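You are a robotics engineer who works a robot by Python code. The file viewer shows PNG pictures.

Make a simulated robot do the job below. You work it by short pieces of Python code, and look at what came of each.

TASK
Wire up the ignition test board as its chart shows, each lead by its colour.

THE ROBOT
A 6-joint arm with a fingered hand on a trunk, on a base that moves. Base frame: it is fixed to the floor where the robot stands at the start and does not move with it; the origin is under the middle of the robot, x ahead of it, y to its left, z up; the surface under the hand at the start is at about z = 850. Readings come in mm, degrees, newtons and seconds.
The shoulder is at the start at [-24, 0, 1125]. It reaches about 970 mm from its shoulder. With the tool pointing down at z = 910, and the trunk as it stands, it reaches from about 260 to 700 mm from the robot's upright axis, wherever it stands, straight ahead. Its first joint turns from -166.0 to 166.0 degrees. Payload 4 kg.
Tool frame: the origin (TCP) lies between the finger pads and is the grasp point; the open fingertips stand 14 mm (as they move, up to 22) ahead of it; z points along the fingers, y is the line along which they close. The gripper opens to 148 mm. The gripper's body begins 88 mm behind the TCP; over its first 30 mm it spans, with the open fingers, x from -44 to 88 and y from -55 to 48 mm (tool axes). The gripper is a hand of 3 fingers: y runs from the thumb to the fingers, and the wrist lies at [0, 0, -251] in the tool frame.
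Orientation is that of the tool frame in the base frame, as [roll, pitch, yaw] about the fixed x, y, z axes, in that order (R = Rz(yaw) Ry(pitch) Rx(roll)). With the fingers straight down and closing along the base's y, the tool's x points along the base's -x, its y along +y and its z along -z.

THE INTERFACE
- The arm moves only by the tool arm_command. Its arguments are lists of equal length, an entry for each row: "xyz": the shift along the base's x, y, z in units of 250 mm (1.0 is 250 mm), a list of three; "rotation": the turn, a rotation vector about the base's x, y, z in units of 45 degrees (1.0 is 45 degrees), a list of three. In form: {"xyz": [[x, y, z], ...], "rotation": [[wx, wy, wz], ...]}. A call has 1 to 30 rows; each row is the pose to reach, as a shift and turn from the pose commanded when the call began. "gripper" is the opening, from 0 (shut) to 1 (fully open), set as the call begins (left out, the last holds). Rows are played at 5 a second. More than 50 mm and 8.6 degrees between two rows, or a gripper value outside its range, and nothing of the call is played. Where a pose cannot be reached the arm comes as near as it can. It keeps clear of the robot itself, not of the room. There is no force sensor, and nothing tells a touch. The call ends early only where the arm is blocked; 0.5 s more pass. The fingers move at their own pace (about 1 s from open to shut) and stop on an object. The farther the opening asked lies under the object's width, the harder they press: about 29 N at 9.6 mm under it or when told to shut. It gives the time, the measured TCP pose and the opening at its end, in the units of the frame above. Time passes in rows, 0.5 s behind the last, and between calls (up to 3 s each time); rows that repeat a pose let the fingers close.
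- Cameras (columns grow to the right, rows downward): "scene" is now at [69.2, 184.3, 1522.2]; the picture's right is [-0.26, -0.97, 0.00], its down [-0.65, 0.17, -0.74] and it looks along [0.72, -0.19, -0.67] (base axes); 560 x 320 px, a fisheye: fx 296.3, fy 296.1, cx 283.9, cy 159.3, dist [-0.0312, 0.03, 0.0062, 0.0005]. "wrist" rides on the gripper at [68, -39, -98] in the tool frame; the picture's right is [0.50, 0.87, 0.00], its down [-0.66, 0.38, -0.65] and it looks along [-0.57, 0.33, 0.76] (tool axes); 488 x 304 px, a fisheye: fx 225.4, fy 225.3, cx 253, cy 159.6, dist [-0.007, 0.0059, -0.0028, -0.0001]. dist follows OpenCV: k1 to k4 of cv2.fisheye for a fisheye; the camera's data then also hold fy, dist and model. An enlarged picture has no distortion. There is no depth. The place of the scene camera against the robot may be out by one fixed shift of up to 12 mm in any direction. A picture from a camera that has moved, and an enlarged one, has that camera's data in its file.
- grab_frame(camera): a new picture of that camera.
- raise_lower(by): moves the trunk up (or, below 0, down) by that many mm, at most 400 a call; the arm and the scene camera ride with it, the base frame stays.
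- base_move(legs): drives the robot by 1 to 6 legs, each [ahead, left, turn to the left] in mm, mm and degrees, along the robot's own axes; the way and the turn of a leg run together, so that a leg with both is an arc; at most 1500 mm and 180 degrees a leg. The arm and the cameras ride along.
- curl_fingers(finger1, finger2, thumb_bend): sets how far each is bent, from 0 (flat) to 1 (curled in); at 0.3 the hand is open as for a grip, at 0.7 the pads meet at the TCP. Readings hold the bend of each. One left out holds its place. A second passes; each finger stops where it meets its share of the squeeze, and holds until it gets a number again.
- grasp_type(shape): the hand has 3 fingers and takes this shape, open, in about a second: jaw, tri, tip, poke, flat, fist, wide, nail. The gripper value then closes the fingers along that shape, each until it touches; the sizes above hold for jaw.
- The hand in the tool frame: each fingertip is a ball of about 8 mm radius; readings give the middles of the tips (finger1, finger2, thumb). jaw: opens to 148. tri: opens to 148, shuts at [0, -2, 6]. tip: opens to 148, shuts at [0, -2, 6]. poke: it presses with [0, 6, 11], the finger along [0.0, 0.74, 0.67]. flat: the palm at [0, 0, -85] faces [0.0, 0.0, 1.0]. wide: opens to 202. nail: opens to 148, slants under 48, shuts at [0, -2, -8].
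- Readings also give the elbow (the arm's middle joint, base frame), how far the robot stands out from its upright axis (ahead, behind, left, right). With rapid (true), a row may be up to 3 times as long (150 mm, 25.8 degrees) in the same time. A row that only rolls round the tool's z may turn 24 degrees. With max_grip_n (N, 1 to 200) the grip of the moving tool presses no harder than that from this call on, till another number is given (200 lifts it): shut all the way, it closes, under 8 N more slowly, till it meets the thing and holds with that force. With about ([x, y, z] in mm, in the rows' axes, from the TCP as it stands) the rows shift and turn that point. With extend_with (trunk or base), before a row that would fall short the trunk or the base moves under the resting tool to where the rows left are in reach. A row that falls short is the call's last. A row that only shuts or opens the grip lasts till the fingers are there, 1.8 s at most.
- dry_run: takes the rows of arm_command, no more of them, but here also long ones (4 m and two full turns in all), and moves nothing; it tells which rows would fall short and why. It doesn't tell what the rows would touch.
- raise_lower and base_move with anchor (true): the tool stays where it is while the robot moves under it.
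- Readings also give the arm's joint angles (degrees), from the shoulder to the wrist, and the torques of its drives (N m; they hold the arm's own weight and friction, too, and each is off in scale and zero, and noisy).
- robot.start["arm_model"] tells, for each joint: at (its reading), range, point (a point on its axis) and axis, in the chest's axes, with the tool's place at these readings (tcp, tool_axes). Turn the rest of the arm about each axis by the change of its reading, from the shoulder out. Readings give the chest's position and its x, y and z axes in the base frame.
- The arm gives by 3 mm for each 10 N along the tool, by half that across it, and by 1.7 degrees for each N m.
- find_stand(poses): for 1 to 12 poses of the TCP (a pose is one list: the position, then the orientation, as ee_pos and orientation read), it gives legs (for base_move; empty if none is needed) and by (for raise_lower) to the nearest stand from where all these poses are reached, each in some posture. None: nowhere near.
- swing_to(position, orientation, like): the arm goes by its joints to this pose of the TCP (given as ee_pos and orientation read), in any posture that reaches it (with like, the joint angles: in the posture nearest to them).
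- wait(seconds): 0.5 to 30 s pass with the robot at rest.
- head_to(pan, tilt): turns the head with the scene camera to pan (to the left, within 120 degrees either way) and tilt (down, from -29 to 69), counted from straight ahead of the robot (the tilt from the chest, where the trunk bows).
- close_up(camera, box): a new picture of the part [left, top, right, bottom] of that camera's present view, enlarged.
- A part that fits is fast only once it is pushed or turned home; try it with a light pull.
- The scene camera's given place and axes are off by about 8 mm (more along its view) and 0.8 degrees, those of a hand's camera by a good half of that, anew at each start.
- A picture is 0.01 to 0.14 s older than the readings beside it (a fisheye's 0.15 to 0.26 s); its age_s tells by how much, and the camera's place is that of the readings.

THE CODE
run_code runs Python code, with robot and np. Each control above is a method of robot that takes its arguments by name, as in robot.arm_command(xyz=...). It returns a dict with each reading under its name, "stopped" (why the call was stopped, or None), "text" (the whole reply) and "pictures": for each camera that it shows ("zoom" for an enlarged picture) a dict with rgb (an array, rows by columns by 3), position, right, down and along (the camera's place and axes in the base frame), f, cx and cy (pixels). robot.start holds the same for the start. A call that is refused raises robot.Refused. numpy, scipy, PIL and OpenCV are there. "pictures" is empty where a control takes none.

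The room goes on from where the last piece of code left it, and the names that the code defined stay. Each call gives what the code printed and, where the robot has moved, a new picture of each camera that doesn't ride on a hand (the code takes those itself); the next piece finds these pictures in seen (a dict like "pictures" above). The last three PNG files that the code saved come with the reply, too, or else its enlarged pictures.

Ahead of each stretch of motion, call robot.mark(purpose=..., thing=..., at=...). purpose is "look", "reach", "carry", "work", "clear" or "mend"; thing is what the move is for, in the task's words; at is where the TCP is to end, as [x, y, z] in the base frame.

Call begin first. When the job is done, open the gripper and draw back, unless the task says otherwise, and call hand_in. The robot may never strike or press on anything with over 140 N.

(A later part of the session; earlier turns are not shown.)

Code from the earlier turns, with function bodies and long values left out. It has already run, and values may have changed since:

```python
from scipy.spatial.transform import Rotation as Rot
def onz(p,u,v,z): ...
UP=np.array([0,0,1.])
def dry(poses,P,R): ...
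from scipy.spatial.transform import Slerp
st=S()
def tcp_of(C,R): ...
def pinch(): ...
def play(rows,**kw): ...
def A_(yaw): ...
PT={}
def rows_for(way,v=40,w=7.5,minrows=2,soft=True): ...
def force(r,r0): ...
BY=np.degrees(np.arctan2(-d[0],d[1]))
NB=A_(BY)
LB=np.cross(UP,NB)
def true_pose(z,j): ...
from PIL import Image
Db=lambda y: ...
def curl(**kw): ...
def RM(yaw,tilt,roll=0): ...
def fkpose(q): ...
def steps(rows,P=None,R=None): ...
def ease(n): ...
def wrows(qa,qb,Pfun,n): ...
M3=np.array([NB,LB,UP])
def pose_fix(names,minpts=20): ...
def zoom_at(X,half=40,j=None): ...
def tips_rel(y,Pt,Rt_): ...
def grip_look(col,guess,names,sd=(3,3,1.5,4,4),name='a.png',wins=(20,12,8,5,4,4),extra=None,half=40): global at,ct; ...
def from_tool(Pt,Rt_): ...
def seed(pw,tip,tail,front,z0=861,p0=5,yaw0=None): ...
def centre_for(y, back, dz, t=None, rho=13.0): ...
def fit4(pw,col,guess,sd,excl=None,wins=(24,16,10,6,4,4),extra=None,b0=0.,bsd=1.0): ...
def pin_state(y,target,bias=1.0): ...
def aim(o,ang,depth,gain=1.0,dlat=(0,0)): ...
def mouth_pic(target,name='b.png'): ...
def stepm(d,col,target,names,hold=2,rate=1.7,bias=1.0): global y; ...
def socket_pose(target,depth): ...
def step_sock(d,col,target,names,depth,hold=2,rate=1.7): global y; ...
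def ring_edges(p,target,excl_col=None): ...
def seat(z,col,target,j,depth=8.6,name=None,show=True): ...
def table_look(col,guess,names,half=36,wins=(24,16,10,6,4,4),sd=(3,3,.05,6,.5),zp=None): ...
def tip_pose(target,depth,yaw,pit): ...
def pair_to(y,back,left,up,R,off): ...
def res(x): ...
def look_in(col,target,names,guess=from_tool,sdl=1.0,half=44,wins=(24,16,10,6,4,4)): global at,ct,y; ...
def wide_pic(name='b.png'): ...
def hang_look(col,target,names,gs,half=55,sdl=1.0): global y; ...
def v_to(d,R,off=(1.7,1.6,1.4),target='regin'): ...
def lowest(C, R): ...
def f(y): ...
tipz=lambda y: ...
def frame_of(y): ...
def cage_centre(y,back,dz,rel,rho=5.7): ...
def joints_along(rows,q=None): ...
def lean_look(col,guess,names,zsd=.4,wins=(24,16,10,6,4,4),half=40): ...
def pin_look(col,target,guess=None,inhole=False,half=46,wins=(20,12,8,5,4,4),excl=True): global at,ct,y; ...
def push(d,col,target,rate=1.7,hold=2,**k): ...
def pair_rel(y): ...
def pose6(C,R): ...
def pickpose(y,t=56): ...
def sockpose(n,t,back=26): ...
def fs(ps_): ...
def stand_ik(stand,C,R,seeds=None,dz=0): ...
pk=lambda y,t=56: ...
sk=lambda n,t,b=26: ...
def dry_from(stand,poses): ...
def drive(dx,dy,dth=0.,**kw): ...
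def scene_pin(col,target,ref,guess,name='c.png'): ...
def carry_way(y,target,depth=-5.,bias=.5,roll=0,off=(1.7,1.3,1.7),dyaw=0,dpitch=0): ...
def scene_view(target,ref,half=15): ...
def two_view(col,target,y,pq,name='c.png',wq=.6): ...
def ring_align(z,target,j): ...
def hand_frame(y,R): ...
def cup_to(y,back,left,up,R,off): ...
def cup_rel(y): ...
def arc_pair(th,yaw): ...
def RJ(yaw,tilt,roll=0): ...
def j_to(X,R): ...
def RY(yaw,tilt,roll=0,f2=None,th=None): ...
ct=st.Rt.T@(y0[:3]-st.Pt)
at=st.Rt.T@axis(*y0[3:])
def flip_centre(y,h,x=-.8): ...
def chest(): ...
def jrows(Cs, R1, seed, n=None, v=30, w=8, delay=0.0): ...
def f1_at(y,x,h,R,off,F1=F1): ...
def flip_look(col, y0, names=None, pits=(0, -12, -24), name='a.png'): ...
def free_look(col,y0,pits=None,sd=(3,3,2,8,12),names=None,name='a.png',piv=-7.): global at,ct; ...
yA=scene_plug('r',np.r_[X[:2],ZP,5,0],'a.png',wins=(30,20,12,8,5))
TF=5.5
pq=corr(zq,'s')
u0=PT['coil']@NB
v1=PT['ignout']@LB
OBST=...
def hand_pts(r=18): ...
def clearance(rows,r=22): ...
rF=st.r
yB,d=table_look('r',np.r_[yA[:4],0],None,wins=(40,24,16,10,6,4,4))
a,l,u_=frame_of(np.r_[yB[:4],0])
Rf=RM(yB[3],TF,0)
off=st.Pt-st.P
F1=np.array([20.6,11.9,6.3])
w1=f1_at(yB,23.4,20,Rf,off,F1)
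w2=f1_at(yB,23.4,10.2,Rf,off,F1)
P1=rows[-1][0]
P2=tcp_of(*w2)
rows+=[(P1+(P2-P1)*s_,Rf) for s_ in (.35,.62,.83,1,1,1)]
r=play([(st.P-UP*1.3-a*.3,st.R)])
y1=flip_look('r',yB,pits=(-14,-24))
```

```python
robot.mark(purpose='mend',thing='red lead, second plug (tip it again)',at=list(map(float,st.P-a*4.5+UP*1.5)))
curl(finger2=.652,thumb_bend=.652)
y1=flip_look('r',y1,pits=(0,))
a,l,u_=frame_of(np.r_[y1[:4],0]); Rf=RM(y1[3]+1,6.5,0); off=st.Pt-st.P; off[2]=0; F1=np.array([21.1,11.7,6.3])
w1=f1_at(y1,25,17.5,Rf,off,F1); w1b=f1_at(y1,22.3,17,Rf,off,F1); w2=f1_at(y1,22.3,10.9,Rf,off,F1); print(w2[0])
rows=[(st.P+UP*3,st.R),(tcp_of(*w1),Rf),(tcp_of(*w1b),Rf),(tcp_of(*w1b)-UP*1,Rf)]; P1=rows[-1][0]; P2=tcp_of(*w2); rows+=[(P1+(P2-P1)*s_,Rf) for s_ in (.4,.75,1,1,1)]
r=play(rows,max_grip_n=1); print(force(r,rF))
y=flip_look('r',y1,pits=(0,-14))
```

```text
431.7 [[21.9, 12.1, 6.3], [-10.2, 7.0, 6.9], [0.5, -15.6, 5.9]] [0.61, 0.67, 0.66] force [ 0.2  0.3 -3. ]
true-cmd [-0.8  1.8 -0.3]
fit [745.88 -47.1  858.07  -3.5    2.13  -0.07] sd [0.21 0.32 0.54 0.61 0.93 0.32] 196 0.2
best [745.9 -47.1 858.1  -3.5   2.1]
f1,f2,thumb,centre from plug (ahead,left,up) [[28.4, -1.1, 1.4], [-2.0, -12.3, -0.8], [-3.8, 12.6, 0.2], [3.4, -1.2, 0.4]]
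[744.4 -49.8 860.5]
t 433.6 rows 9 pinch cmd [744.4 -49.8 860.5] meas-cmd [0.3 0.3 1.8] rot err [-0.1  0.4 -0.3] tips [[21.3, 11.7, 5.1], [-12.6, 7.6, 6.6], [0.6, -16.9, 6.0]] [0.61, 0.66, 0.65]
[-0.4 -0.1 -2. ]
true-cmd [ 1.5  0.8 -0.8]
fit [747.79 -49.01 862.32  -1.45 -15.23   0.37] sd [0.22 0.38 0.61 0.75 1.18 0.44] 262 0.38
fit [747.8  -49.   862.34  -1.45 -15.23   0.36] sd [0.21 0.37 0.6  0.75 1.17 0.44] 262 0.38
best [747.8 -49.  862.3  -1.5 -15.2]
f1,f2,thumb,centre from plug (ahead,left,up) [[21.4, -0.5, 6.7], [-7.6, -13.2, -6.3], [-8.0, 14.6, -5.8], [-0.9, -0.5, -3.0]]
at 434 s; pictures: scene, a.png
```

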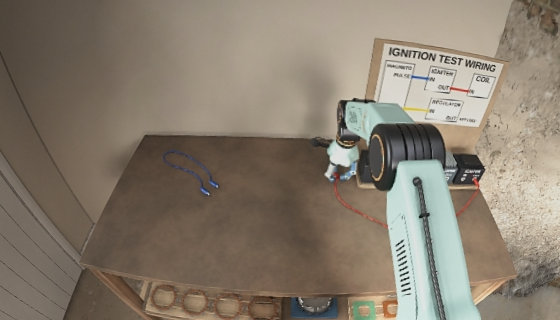

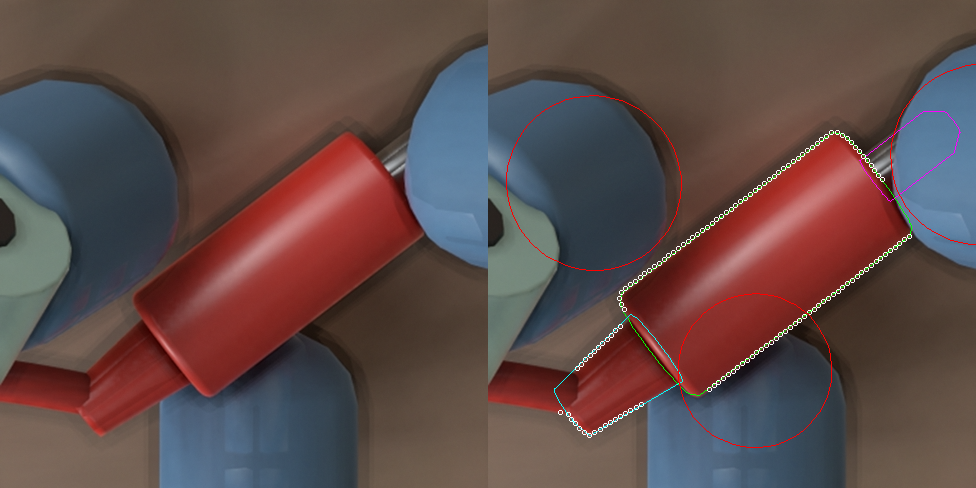

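```python
curl(finger2=.671,thumb_bend=.671)
y1=flip_look('r',y,pits=(-15,),name='b.png')
PM=np.array([-6.2,-3.6,6.]); X=st.P+st.R@PM
Rc=RM(-3,35,0); sl=Slerp([0,1],Rot.from_matrix([st.R,Rc])); rows=[]
for s_ in (.08,.24,.44,.64,.82,.95,1,1):
    R=sl(s_).as_matrix(); rows.append((X+UP*(3.0*min(1,s_*1.5))-R@PM,R))
print(np.array(joints_along(rows))[:,4:7].T,clearance(rows))
```

```text
434.5 [[21.3, 11.7, 5.1], [-12.5, 7.0, 5.9], [1.1, -15.7, 6.1]] [0.61, 0.66, 0.66] force [-0.2 -0.  -1.5]
true-cmd [ 1.3  0.6 -0.8]
fit [747.76 -48.93 862.85  -1.33 -15.76   0.16] sd [0.18 0.3  0.49 0.71 1.13 0.35] 241 0.43
best [747.8 -48.9 862.9  -1.3 -15.8]
f1,f2,thumb,centre from plug (ahead,left,up) [[21.2, -0.8, 6.3], [-8.1, -12.8, -6.3], [-7.0, 13.6, -6.1], [-1.0, -0.7, -3.6]]
[[  5.   7.  11.  18.  34.  59.  73.  73.]
 [ 50.  41.  31.  22.  14.  10.   9.   9.]
 [ 46.  44.  40.  33.  17.  -7. -21. -21.]] [4, 3, 2, 1, 1, 1, 1, 1]
at 435 s; pictures: scene, b.png
```

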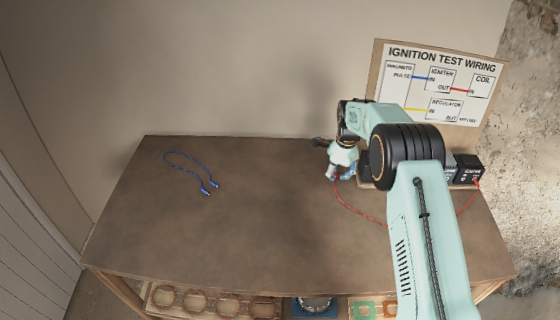

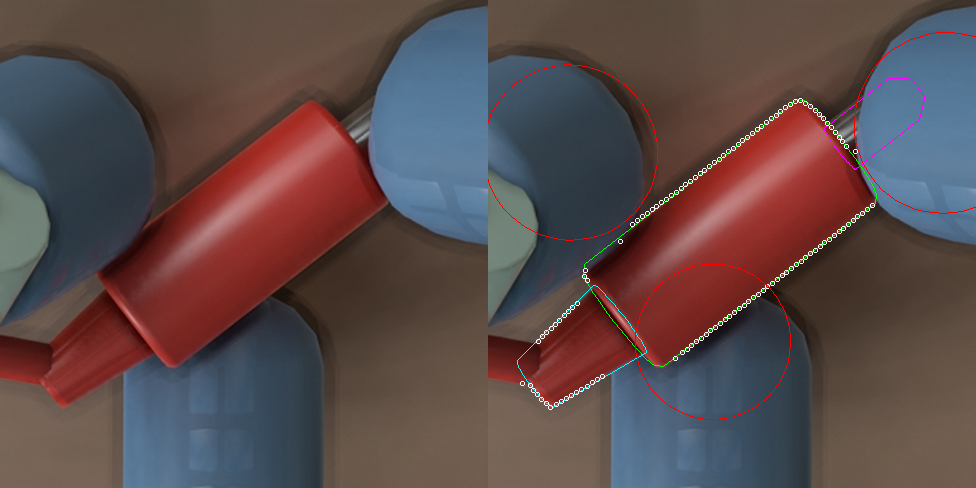

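```python
for uv,z_ in (((203,372),864),((239,252),940),((207,130),940),((426,256),940)): X_=onz(pq,*uv,z_); print(round(X_@NB,1),round(X_@LB,1))
OBST['boxes']=((u0,u0+85),(v1-27,97.5),(800,941)); OBST['tops']=((u0+15,u0+85),(v1-15,85),(800,1025)); OBST['chart']=((815,830),(v1-40,108),(800,1300)); OBST['plate']=((u0-11,830),(v1-40,108),(800,864))
Rc=RM(-6,35,0); sl=Slerp([0,1],Rot.from_matrix([st.R,Rc])); rows=[]
for s_ in (.08,.24,.44,.64,.82,.95,1,1):
    R=sl(s_).as_matrix(); rows.append((X+UP*(3.0*min(1,s_*1.5))-R@PM,R))
print(np.array(joints_along(rows))[:,4:7].T,clearance(rows,15))
assert min(clearance(rows,15))>6
robot.mark(purpose='reach',thing='red lead, second plug',at=list(map(float,rows[-1][0])))
r=play(rows); print(force(r,rF))
y3=free_look('r',y1,(-22,-5,10))
```

```text
695.2 97.4
691.3 97.3
770.0 98.2
692.9 20.4
[[  4.   6.   9.  16.  29.  54.  71.  71.]
 [ 50.  41.  31.  21.  13.   8.   7.   7.]
 [ 47.  46.  43.  37.  25.   0. -17. -17.]] [14, 13, 13, 12, 12, 12, 12, 12]
t 436.6 rows 8 pinch cmd [743.1 -50.1 866.8] meas-cmd [-0.3  0.   0.1] rot err [ 0.   0.1 -0. ] tips [[21.3, 11.7, 5.1], [-12.7, 7.0, 7.7], [-0.4, -15.2, 5.5]] [0.61, 0.66, 0.67]
[ 3.9  1.1 -7.1]
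true-cmd [-0.9  1.6 -0.4]
fit [743.97 -47.62 868.61  -2.17   8.11   0.21] sd [0.09 0.32 0.51 0.89 1.42 0.36] 216 0.42
fit [743.97 -47.62 868.61  -2.18   8.09   0.22] sd [0.09 0.32 0.51 0.89 1.42 0.36] 216 0.42
fit [743.97 -47.6  868.64  -2.11   8.21   0.2 ] sd [0.09 0.32 0.51 0.89 1.41 0.36] 216 0.42
best [744.  -47.6 868.6  -2.2   8.1]
f1,f2,thumb,centre from plug (ahead,left,up) [[19.8, -1.4, 9.7], [-8.2, -12.8, -6.8], [-8.0, 12.6, -5.3], [-1.5, -0.7, -2.1]]
rel tilt 26.6
at 437 s; pictures: scene, a.png
```

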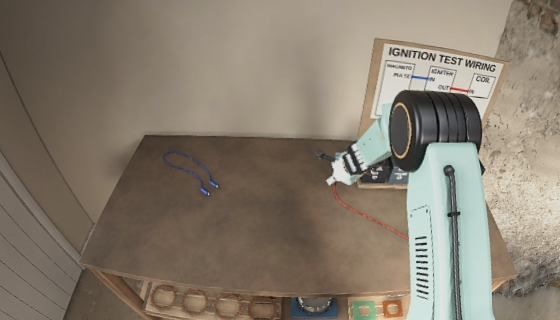

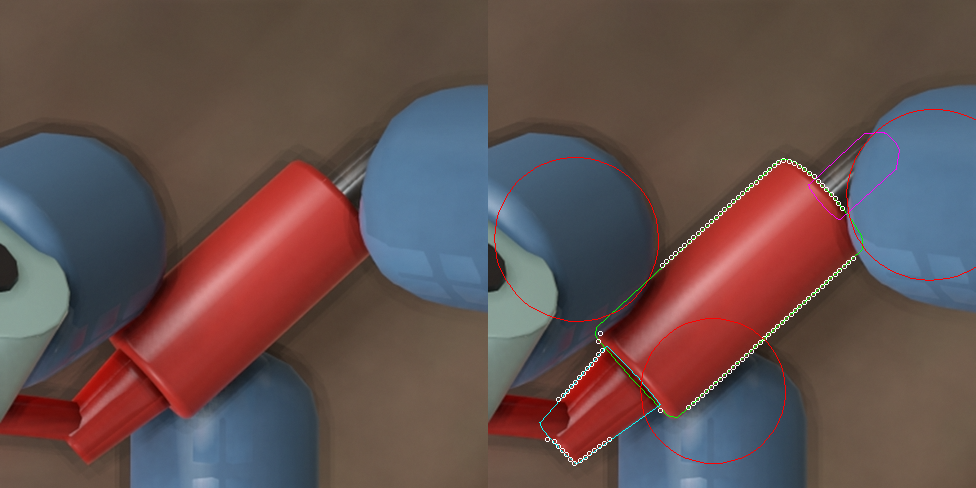

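```python
rF=st.r
curl(thumb_bend=.663)
y3=free_look('r',y3,(-20,-5,8))
```

```text
437.4 [[21.3, 11.7, 5.1], [-12.7, 7.0, 7.7], [-0.9, -17.1, 6.9]] [0.61, 0.66, 0.66] force [-2.4 -1.   1.7]
true-cmd [-0.7  2.  -0.5]
fit [744.83 -46.67 863.64  -1.94  -7.57   0.06] sd [0.07 0.2  0.33 1.1  1.74 0.25] 242 0.31
fit [744.83 -46.68 863.63  -1.7   -7.19   0.06] sd [0.07 0.2  0.32 1.1  1.73 0.25] 243 0.31
fit [744.83 -46.69 863.62  -1.77  -7.29   0.06] sd [0.07 0.2  0.32 1.09 1.72 0.25] 243 0.31
best [744.8 -46.7 863.6  -1.7  -7.2]
f1,f2,thumb,centre from plug (ahead,left,up) [[15.3, -2.2, 19.3], [-7.4, -13.3, -4.0], [-7.4, 13.5, -4.4], [-2.1, -1.3, 2.4]]
rel tilt 41.9
at 438 s; pictures: scene, a.png
```

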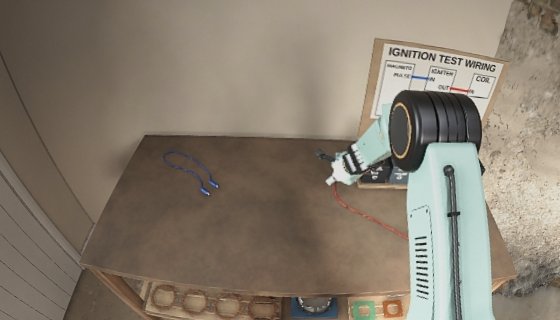

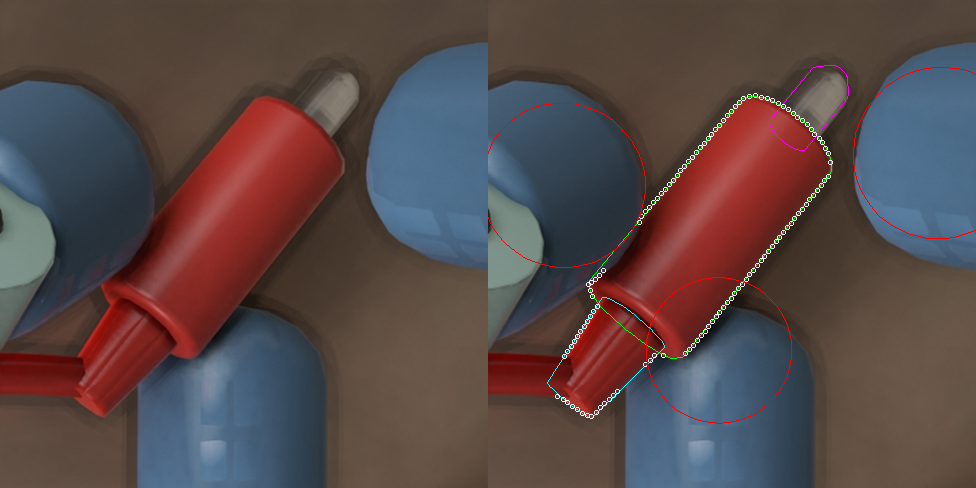

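```python
y3=free_look('r',y3,(-15,-7))
```

```text
true-cmd [-0.7  2.  -0.5]
fit [744.87 -46.76 863.36  -1.89  -7.49   0.09] sd [0.07 0.21 0.34 1.06 1.66 0.26] 244 0.29
fit [744.86 -46.75 863.38  -1.85  -7.43   0.08] sd [0.07 0.2  0.33 1.05 1.64 0.26] 244 0.29
best [744.9 -46.8 863.4  -1.9  -7.5]
f1,f2,thumb,centre from plug (ahead,left,up) [[15.1, -2.0, 19.7], [-7.4, -13.3, -3.7], [-7.5, 13.6, -4.2], [-2.2, -1.2, 2.7]]
rel tilt 42.2
at 438 s; pictures: a.png
```

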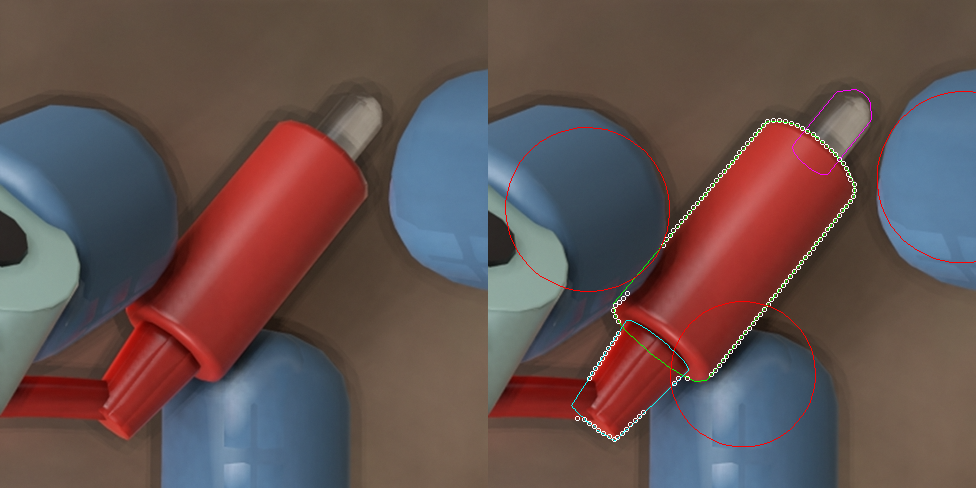

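```python
r=play([(st.P+UP*1.3,st.R),(st.P+UP*3.2,st.R)],max_grip_n=9); rF=st.r
curl(finger1=.672)
y4=free_look('r',np.r_[y3[:3]+UP*3,y3[3:]],(-15,-27))
```

```text
t 438.2 rows 2 pinch cmd [743.1 -50.1 870. ] meas-cmd [ 0.5 -0.1 -0.6] rot err [ 0.   0.1 -0. ] tips [[21.3, 11.7, 5.1], [-12.7, 7.0, 7.7], [-0.9, -17.1, 6.9]] [0.61, 0.66, 0.66]
439.3 [[13.2, 7.6, 7.0], [-12.7, 7.0, 7.7], [-0.9, -17.1, 6.9]] [0.66, 0.66, 0.66] force [-0.4 -0.3  0.6]
true-cmd [-0.4  2.6 -1.6]
fit [745.36 -45.87 865.65  -1.89  -6.93   0.05] sd [0.07 0.2  0.33 1.26 2.05 0.25] 209 0.29
fit [745.36 -45.87 865.64  -1.92  -6.97   0.05] sd [0.07 0.21 0.34 1.27 2.07 0.25] 208 0.29
best [745.4 -45.9 865.6  -1.9  -6.9]
f1,f2,thumb,centre from plug (ahead,left,up) [[9.9, -2.6, 11.9], [-7.5, -13.7, -3.9], [-7.5, 13.2, -4.3], [-2.1, -1.7, 2.5]]
rel tilt 41.6
at 439 s; pictures: scene, a.png
```

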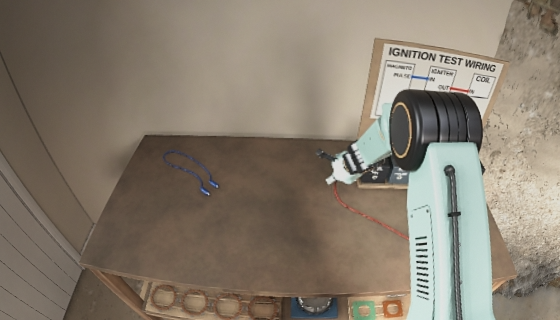

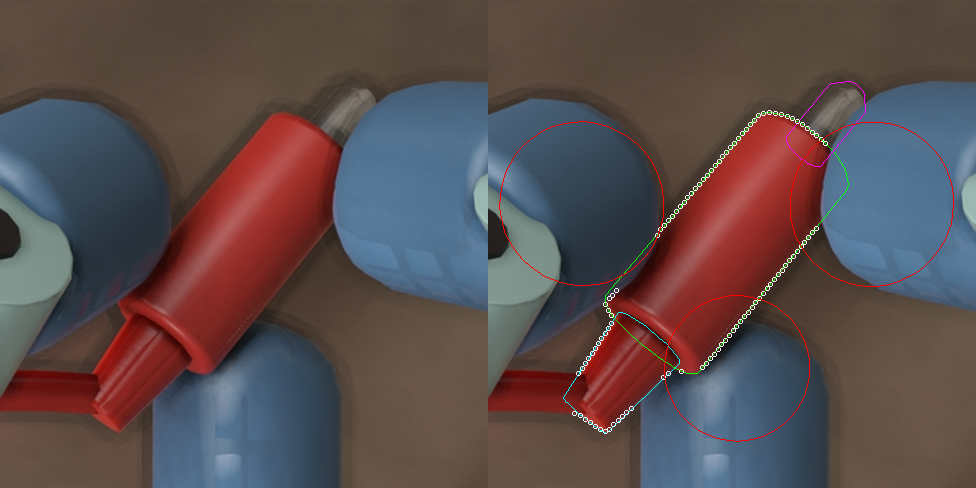

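```python
y4=free_look('r',y4,(-10,-24))
```

```text
true-cmd [-0.4  2.6 -1.6]
fit [745.32 -45.81 865.85  -1.69  -6.58   0.05] sd [0.07 0.2  0.33 1.23 2.01 0.25] 209 0.31
fit [745.32 -45.81 865.84  -1.77  -6.71   0.05] sd [0.07 0.2  0.33 1.23 2.02 0.25] 211 0.31
best [745.3 -45.8 865.8  -1.8  -6.7]
f1,f2,thumb,centre from plug (ahead,left,up) [[10.0, -2.6, 11.7], [-7.4, -13.7, -4.0], [-7.4, 13.1, -4.4], [-2.1, -1.7, 2.3]]
rel tilt 41.4
at 439 s; pictures: a.png
```

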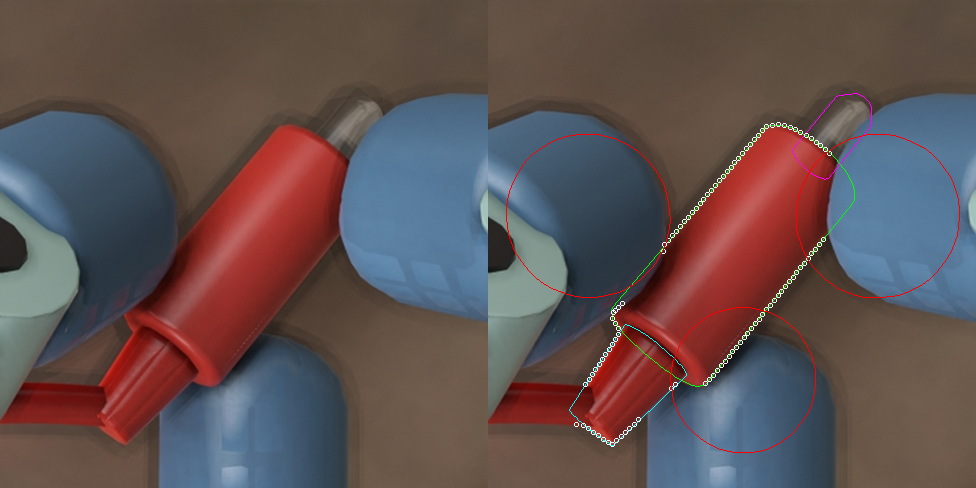

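```python
st.r=robot.wait(seconds=.5); print(st.r['fingertips'],st.r['bend'])
y4=free_look('r',y4,(-10,-24))
```

```text
[[11.8, 7.3, 6.1], [-12.7, 7.0, 7.7], [-0.9, -17.1, 6.9]] [0.67, 0.66, 0.66]
true-cmd [-0.4  2.6 -1.6]
fit [745.26 -45.8  865.42  -2.38 -10.06   0.01] sd [0.07 0.27 0.44 1.41 2.26 0.26] 175 0.34
fit [745.26 -45.82 865.39  -2.33  -9.98   0.02] sd [0.07 0.28 0.45 1.45 2.33 0.27] 175 0.34
best [745.3 -45.8 865.4  -2.4 -10.1]
f1,f2,thumb,centre from plug (ahead,left,up) [[7.7, -2.9, 12.3], [-7.1, -13.8, -4.0], [-7.3, 13.0, -4.4], [-2.2, -1.7, 2.6]]
rel tilt 44.8
at 440 s; pictures: scene, a.png
```

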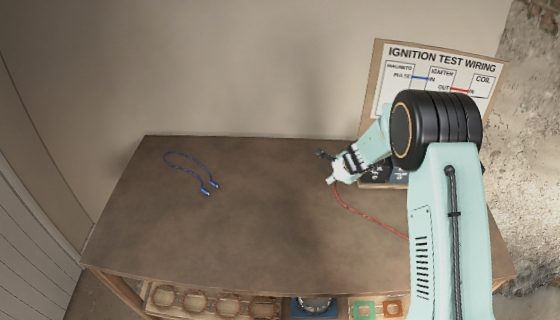

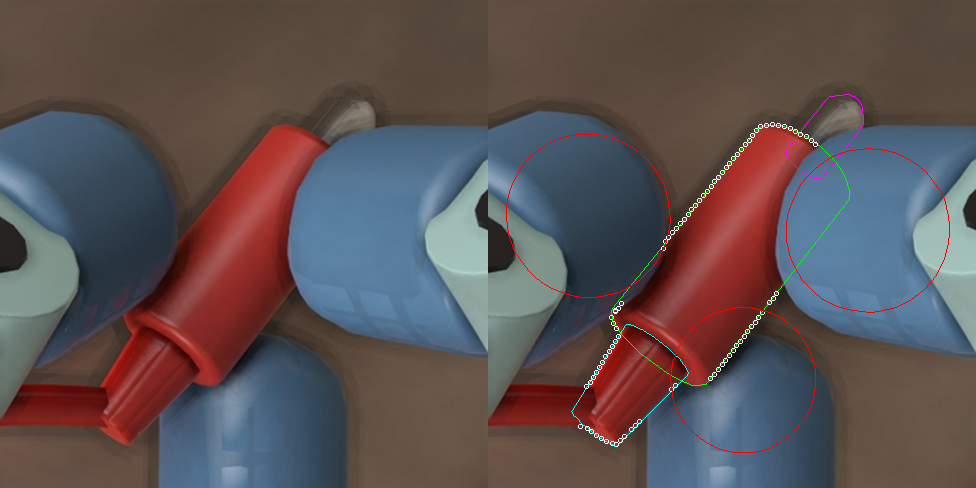

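```python
curl(finger1=.683)
curl(finger2=.683,thumb_bend=.683)
y5=free_look('r',y4,(-18,-28))
```

```text
440.7 [[10.7, 6.2, 5.5], [-12.7, 7.0, 7.7], [-0.9, -17.1, 6.9]] [0.67, 0.66, 0.66] force [-0.4 -0.4  0.5]
441.8 [[10.2, 7.2, 6.4], [-12.5, 8.2, 6.7], [0.4, -11.0, 6.5]] [0.68, 0.65, 0.68] force [-0.8 -0.4  1.1]
true-cmd [-0.4  2.6 -1.6]
fit [746.31 -48.98 865.19  -6.13 -18.41  -0.04] sd [0.14 0.49 0.77 1.04 1.4  0.3 ] 110 0.2
fit [746.32 -48.99 865.18  -6.13 -18.41  -0.03] sd [0.15 0.51 0.8  1.07 1.43 0.31] 110 0.19
best [746.3 -49.  865.2  -6.1 -18.4]
f1,f2,thumb,centre from plug (ahead,left,up) [[3.9, 0.1, 11.8], [-7.3, -12.2, -3.7], [-6.6, 10.9, -2.3], [-3.8, 1.2, 2.1]]
rel tilt 53.2
at 442 s; pictures: scene, a.png
```

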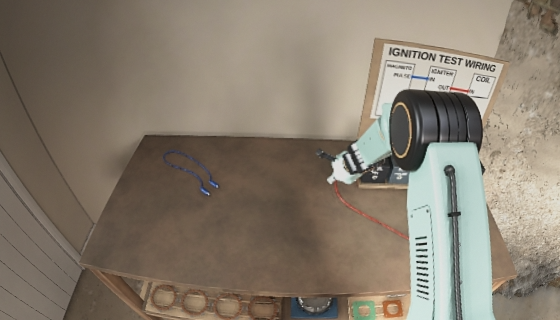

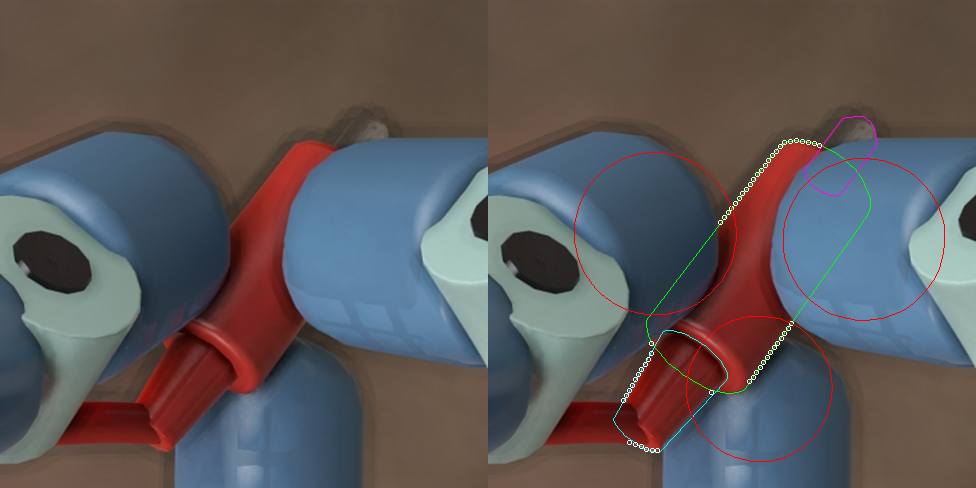

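```python
wE=carry_way(y5,'coil',depth=-7,bias=0,roll=3,off=(0.8,2.2,1.0),dpitch=3); c0=pinch()
Cs=[c0+UP*14-NB*5+LB*2,c0+UP*30-NB*55+LB*0,wE[0]-NB*17+LB*62+UP*2,wE[0]-NB*12+LB*12,wE[0]]
rows,Q=jrows(Cs,wE[1],(-11,-42,67),v=22,w=7.5,delay=.05)
print(len(rows)); print(Q[:,4:].T.round().astype(int)); print(clearance(rows,13))
pin_t=ct+21.6*at; print([(M3@(P+R@pin_t-PT['coil'])).round().tolist() for P,R in rows])
d=dry(rows,st.P,st.R); print(d['text'].split('\n')[0])
assert 'every row' in d['text'] and min(clearance(rows,13))>5
robot.mark(purpose='carry',thing='red lead plug to coil IN',at=list(map(float,tcp_of(*wE))))
r=play(rows+[rows[-1]]); rF=st.r; print(r['joint angles'])
o,ang=pin_look('r','coil')
```

```text
13
[[ 69  62  53  45  36  27  19  10   1  -7 -13 -16 -17]
 [  7   3  -2  -7 -12 -17 -22 -27 -32 -37 -40 -42 -42]
 [-15  -8   1  10  19  28  37  46  54  63  70  72  73]]
[16, 23, 38, 53, 52, 46, 42, 35, 32, 29, 23, 18, 17]
[[54.0, 117.0, -26.0], [45.0, 117.0, -15.0], [26.0, 117.0, -8.0], [6.0, 114.0, -3.0], [-8.0, 106.0, -3.0], [-18.0, 89.0, -3.0], [-24.0, 68.0, -4.0], [-25.0, 50.0, -4.0], [-24.0, 31.0, -3.0], [-21.0, 12.0, -3.0], [-13.0, 2.0, -2.0], [-9.0, -2.0, -1.0], [-8.0, -2.0, -1.0]]
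every row is in reach
t 444.9 rows 14 pinch cmd [ 647.2 -138.9  893.9] meas-cmd [ 0.4 -0.2 -0.1] rot err [0.  0.1 0.1] tips [[10.2, 7.2, 6.4], [-13.8, 6.2, 6.9], [0.4, -11.0, 6.5]] [0.68, 0.65, 0.68]
[26.2, 39.0, 0.0, 118.5, -16.7, -42.0, 72.8]
fit [ 651.02 -138.19  893.06  -15.48    4.42   -0.09] sd [0.47 0.82 1.03 1.7  2.62 0.42] 54 0.14
ring pts 70 true-cmd [0.6 3.7 1.5]
f1,f2,thumb,centre from plug (ahead,left,up) [[5.3, 0.2, 12.1], [-7.6, -9.7, -5.5], [-5.1, 12.0, -1.2], [-2.6, 2.0, 2.6]]
pin tip (in,left,up) [-8.3   1.38  0.51] axis (left,up) [1.64 4.42]
at 445 s; pictures: scene, a.png
```

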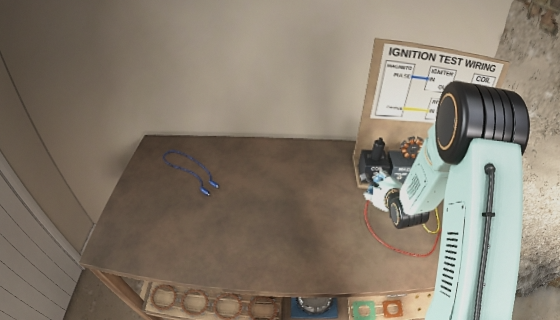

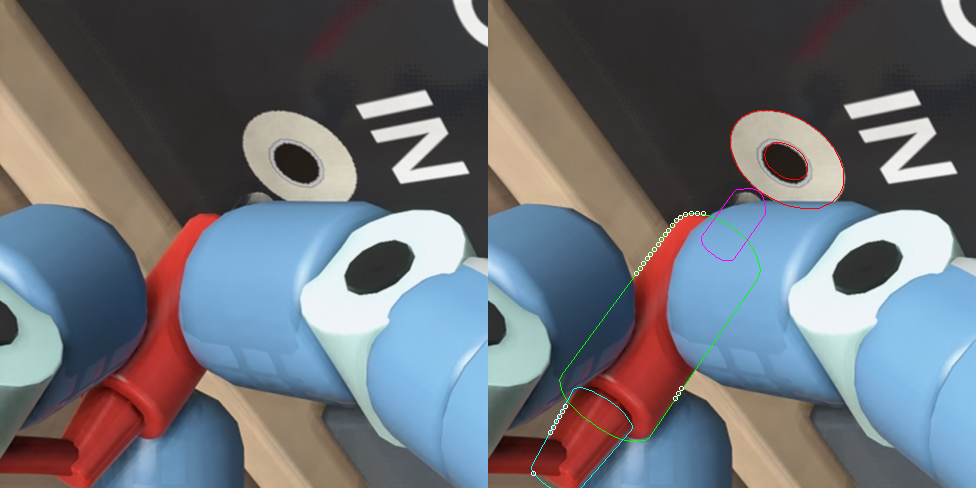

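```python
j=pose_fix(['coil','pulse'],15); Pt2,Rt2=true_pose(st.z,j); print('true-cmd by rings',M3@(Pt2-st.P),'by align',M3@(st.Pt-st.P),'meas',M3@(np.array(st.r['ee_pos'])-st.P))
ray=M3@(PT['coil']-st.pw['position']); ray/=np.linalg.norm(ray); print(ray)
```

```text
seen [('coil', 28), ('pulse', 25)]
pose error [ 1.41 -0.61 -0.83  0.06 -0.06  0.05] rms 0.36
true-cmd by rings [0.7 3.6 1.6] by align [0.6 3.7 1.5] meas [ 0.4 -0.1 -0.1]
[ 0.6 -0.4 -0.6]
at 445 s; pictures: 1880_zoom.png, 1881_zoom.png
```

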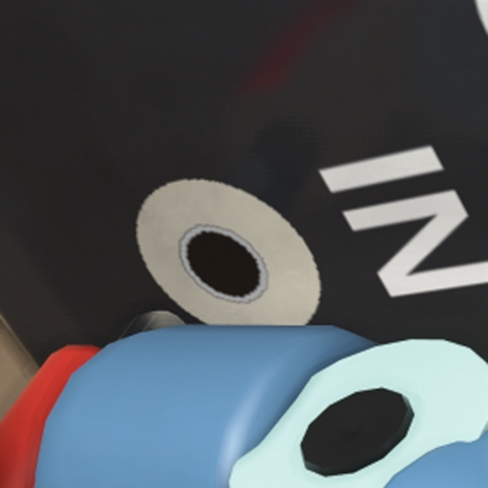

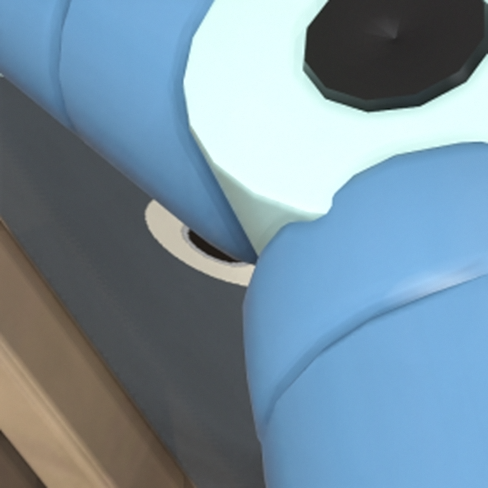

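```python
o=np.array([-8.2,1.0,0.0]); ang=np.array([1.,1.])
w1=aim(o,ang,-1.5); w2=aim(o,ang,4.5)
rows=rows_for([w1],4,3,minrows=2,soft=False); P1,R1=rows[-1]; P2=tcp_of(*w2)
rows+=[(P1+(P2-P1)*s_,R1) for s_ in (.33,.66,1,1,1)]
robot.mark(purpose='work',thing='red lead plug into coil IN',at=list(map(float,P2+NB*6)))
r=play(rows); print(force(r,rF))
o,ang=pin_look('r','coil',inhole=True)
```

```text
t 446.8 rows 8 pinch cmd [ 659.2 -143.2  894.4] meas-cmd [-0.9  2.2  0. ] rot err [-0.   0.   0.3] tips [[11.2, 6.0, 5.7], [-14.8, 5.2, 7.5], [0.2, -14.0, 5.9]] [0.68, 0.66, 0.67]
[ 3.3 -0.6  0.7]
fit [ 660.98 -140.41  892.58  -19.66    5.29    0.33] sd [0.52 1.06 1.36 1.7  3.08 0.7 ] 97 0.17
ring pts 38 true-cmd [0.1 2.7 1.9]
f1,f2,thumb,centre from plug (ahead,left,up) [[7.4, -0.4, 13.7], [-5.5, -12.0, -5.7], [-5.3, 11.9, -0.8], [-0.5, -0.5, 3.7]]
pin tip (in,left,up) [1.83 0.62 0.35] axis (left,up) [-2.54  5.29]
at 447 s; pictures: scene, a.png
```

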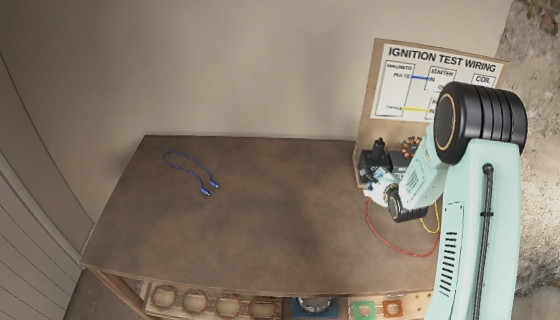

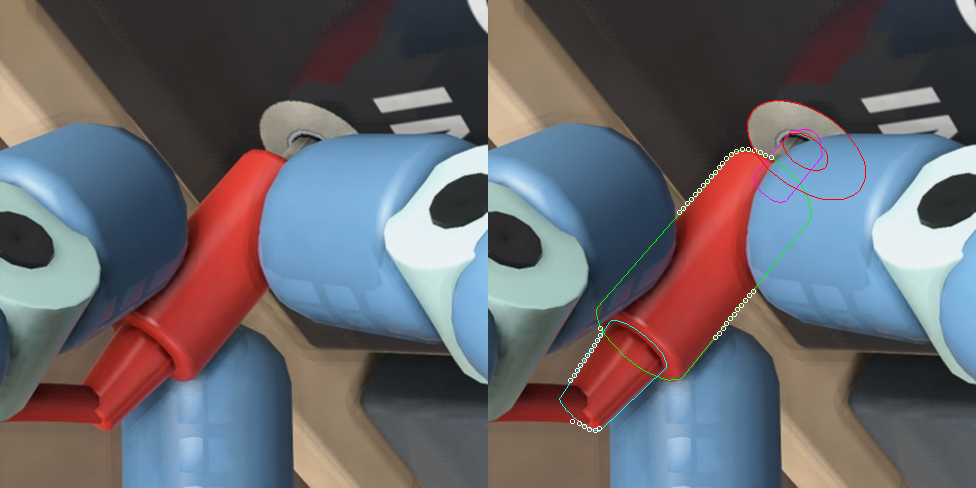

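```python
P=st.P+M3.T@np.array([4.2,-.6,1.0]); 
r=play([(st.P+(P-st.P)*s_,st.R) for s_ in (.3,.6,.85,1,1,1)],max_grip_n=16); print(force(r,rF))
o,ang=pin_look('r','coil',inhole=True)
```

```text
t 448.2 rows 6 pinch cmd [ 663.  -145.   895.4] meas-cmd [-1.4  2.5 -0.4] rot err [-0.   0.   0.4] tips [[11.2, 6.0, 5.7], [-15.9, 7.3, 6.2], [0.5, -10.6, 3.9]] [0.68, 0.64, 0.68]
[ 6.2 -1.4  0.2]
fit [ 659.66 -137.07  901.46  -30.16  -19.64   -0.08] sd [0.31 0.53 0.54 0.8  1.13 0.4 ] 53 0.81
ring pts 34 true-cmd [0.8 2.7 0. ]
f1,f2,thumb,centre from plug (ahead,left,up) [[11.5, -0.9, 9.0], [9.4, -17.0, -12.8], [3.3, 6.1, -7.7], [8.7, -2.3, -3.4]]
pin tip (in,left,up) [-2.08 -0.21 -0.02] axis (left,up) [-13.04 -19.64]
at 448 s; pictures: scene, a.png
```

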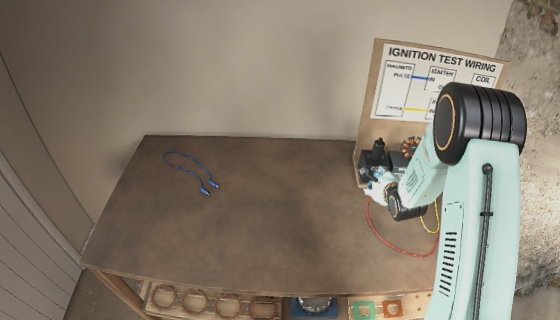

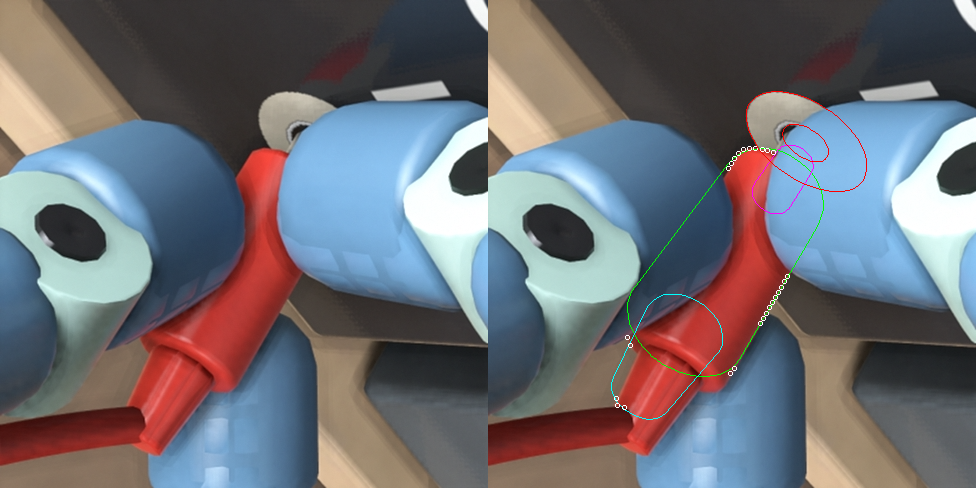

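```python
o,ang=pin_look('r','coil',guess=tip_pose('coil',1.,0,6),inhole=False,half=50,wins=(30,20,12,8,5,4,4))
o2,ang2=pin_look('r','coil',guess=tip_pose('coil',1.,0,6),inhole=True,half=50,wins=(30,20,12,8,5,4,4))
z=zoom_at(PT['coil']-NB*3,14); Image.fromarray(z['rgb']).save('b.png')
zq,pq2=scene_view('coil',None,12); Image.fromarray(zq['rgb']).save('c.png')
```

```text
fit [ 661.5  -144.12  893.07  -10.68    4.62    0.04] sd [0.24 0.64 0.79 2.42 3.71 0.36] 75 0.17
ring pts 34 true-cmd [0.8 2.7 0. ]
f1,f2,thumb,centre from plug (ahead,left,up) [[10.6, 1.1, 12.1], [-5.0, -10.9, -6.5], [-0.6, 12.1, 0.0], [2.9, 2.1, 2.1]]
pin tip (in,left,up) [3.33 0.59 0.6 ] axis (left,up) [6.44 4.62]
fit [ 661.43 -143.89  893.34  -12.26    2.28    0.06] sd [0.33 0.87 1.08 2.03 3.05 0.39] 69 0.14
ring pts 34 true-cmd [0.8 2.7 0. ]
f1,f2,thumb,centre from plug (ahead,left,up) [[10.2, 1.2, 12.3], [-4.3, -11.3, -7.0], [-0.8, 11.9, -0.2], [2.9, 2.0, 1.9]]
pin tip (in,left,up) [ 3.3   0.21 -0.01] axis (left,up) [4.86 2.28]
at 448 s; pictures: a.png, b.png, c.png
```

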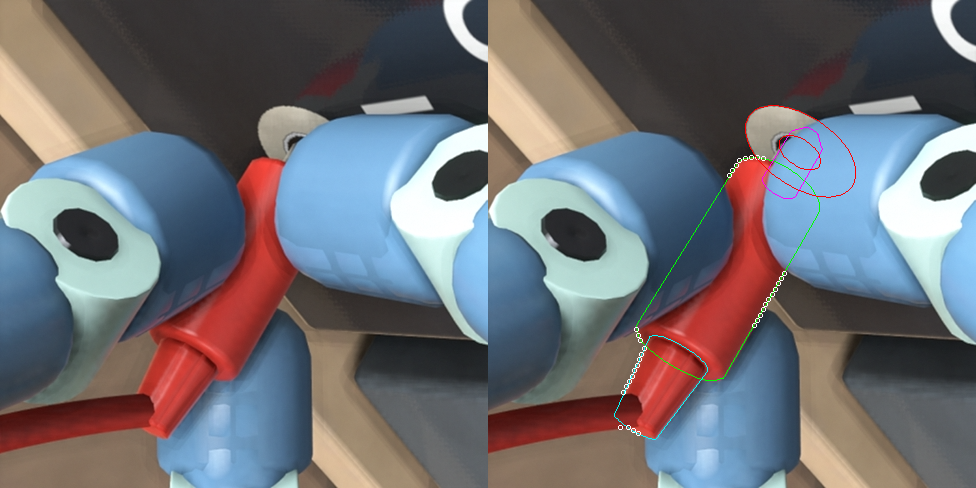

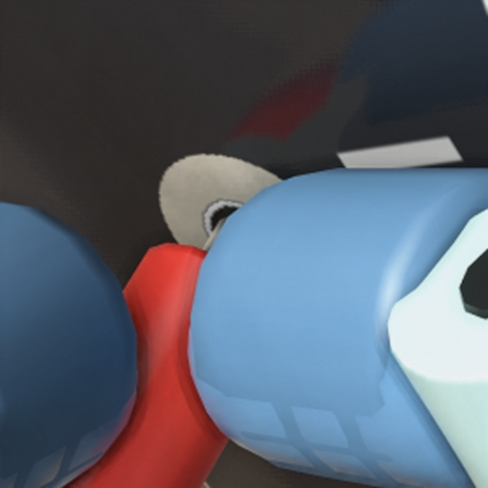

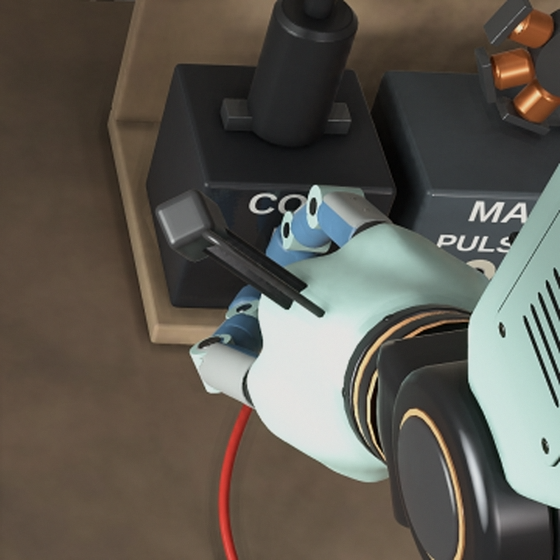

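```python
PM=np.array([-7.0,-2.5,6.]); X=st.P+st.R@PM; R1=RM(BY,68,4); sl=Slerp([0,1],Rot.from_matrix([st.R,R1])); print(np.degrees(np.arccos(-st.R[2,2])))
rows=[(X+M3.T@(np.array([4.6,1.0,0.])*s_)-sl(s_).as_matrix()@PM,sl(s_).as_matrix()) for s_ in (.2,.45,.7,.9,1,1,1)]
print([(M3@(P+R@np.array([11.2,6,5.7])-st.P-st.R@np.array([11.2,6,5.7]))).round(1).tolist() for P,R in rows[:5]])
r=play(rows); print(force(r,rF))
o,ang=pin_look('r','coil',guess=tip_pose('coil',4.,3,4),inhole=True,half=50,wins=(30,20,12,8,5,4,4))
```

```text
55.46541434331076
[[0.2, 0.2, 0.5], [0.4, 0.3, 1.0], [0.5, 0.5, 1.5], [0.6, 0.7, 1.9], [0.7, 0.7, 2.0]]
t 449.8 rows 7 pinch cmd [ 666.3 -145.   896.1] meas-cmd [-1.1  3.  -0.1] rot err [0.4 0.2 0.2] tips [[11.2, 6.0, 5.7], [-17.0, 5.8, 7.2], [0.0, -8.1, 4.3]] [0.68, 0.64, 0.68]
[ 3.6 -2.3  1.8]
fit [ 661.99 -145.42  893.61   -9.35    1.61   -0.01] sd [0.85 1.44 1.36 3.09 3.68 0.39] 29 0.12
ring pts 23 true-cmd [0.5 2.6 1.3]
f1,f2,thumb,centre from plug (ahead,left,up) [[9.9, 2.5, 15.4], [-0.3, -8.5, -8.5], [3.0, 11.2, 1.2], [5.1, 3.6, 3.7]]
pin tip (in,left,up) [ 4.17  0.   -0.  ] axis (left,up) [7.77 1.61]
at 450 s; pictures: scene, a.png
```

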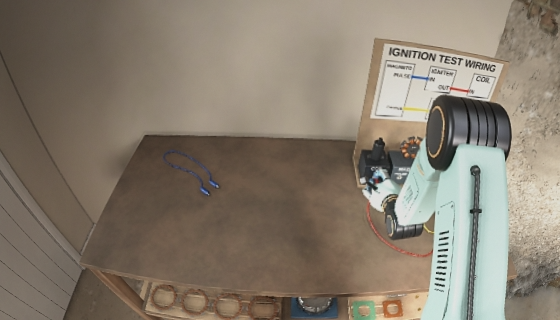

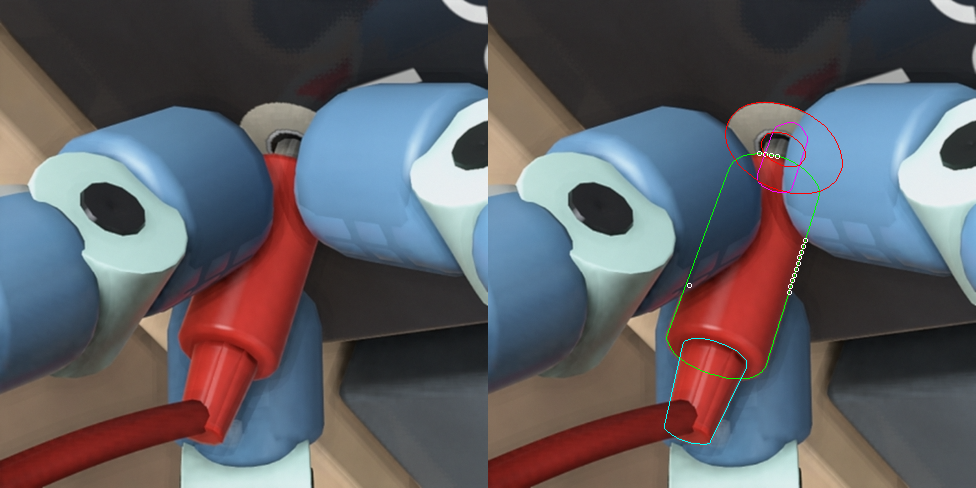

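```python
PAIR=np.array([-3.7,-2.1,6.])
yg=tip_pose('coil',3.7,4,4); R=RM(BY+1,69,13); c=cup_to(yg,15.8,0,-1.0,R,(1.5,2.8,1.7)); c0=pinch(); dd=M3@(c-c0); print(dd,lowest(c,R))
sl=Slerp([0,1],Rot.from_matrix([st.R,R]))
rows=[(tcp_of(c0+M3.T@(dd*np.array(f)),sl(s).as_matrix()),sl(s).as_matrix()) for f,s in (((.06,.3,.0),.02),((.28,.8,.1),.25),((.62,1,.5),.6),((.92,1,.92),.92),((1,1,1),1),((1,1,1),1))]
r=play(rows,gripper=21/148,max_grip_n=200); rF=st.r
o,ang=pin_look('r','coil',guess=yg,inhole=True,half=50,wins=(36,26,16,10,6,4,4)); d=cup_rel(y)
```

```text
[-20.3  -4.5  -3.1] [25.9, 41.6, 5.2, 74.6]
t 451.4 rows 6 pinch cmd [ 645.7 -143.3  893.1] meas-cmd [-0.6  0.6 -1.9] rot err [-0.2  0.1 -0. ] tips [[16.0, 8.7, 5.4], [-16.3, 9.6, 5.5], [-0.1, -18.9, 6.8]] [0.65, 0.64, 0.64]
fit [ 661.26 -144.67  893.2   -10.05    2.97    0.21] sd [0.53 0.49 0.62 0.75 1.17 0.36] 150 0.38
ring pts 60 true-cmd [1.3 2.6 1.4]
f1,f2,thumb,centre from plug (ahead,left,up) [[-7.5, -3.0, 18.6], [-19.7, -12.7, -9.7], [-15.0, 19.1, -3.3], [-13.9, 1.0, 2.0]]
pin tip (in,left,up) [3.27 0.24 0.11] axis (left,up) [7.07 2.97]
closed pair would be [-15.5   1.4  -2.3]
at 451 s; pictures: scene, a.png
```

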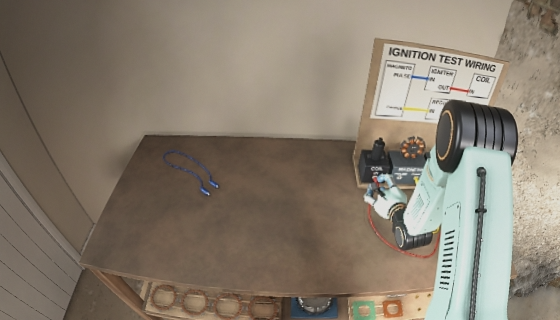

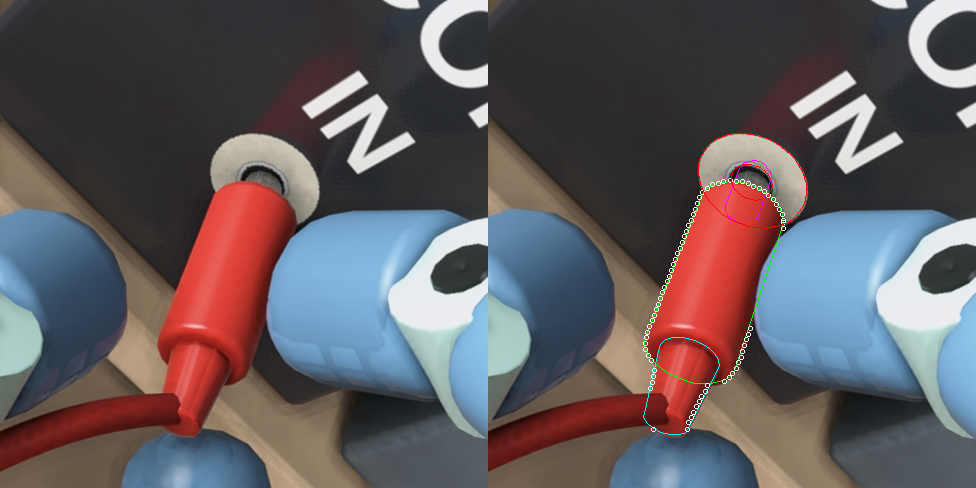

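```python
curl(finger1=.675,finger2=.70,thumb_bend=.70)
o,ang=pin_look('r','coil',guess=y,inhole=True,half=50)
```

```text
452.8 [[11.9, 7.0, 5.7], [-7.8, 4.5, 6.0], [0.1, -7.3, 6.2]] [0.66, 0.69, 0.7] force [ 1.9  0.2 -0.8]
fit [ 661.47 -145.42  894.31   -8.16   -0.39    0.02] sd [0.54 0.48 0.61 0.88 1.17 0.33] 78 0.15
ring pts 60 true-cmd [0.3 2.5 1.3]
f1,f2,thumb,centre from plug (ahead,left,up) [[-11.2, -1.4, 12.6], [-17.7, -4.2, -5.9], [-15.4, 9.3, -2.0], [-15.3, 2.2, -0.1]]
pin tip (in,left,up) [ 3.63  0.29 -0.05] axis (left,up) [ 8.96 -0.39]
at 453 s; pictures: scene, a.png
```

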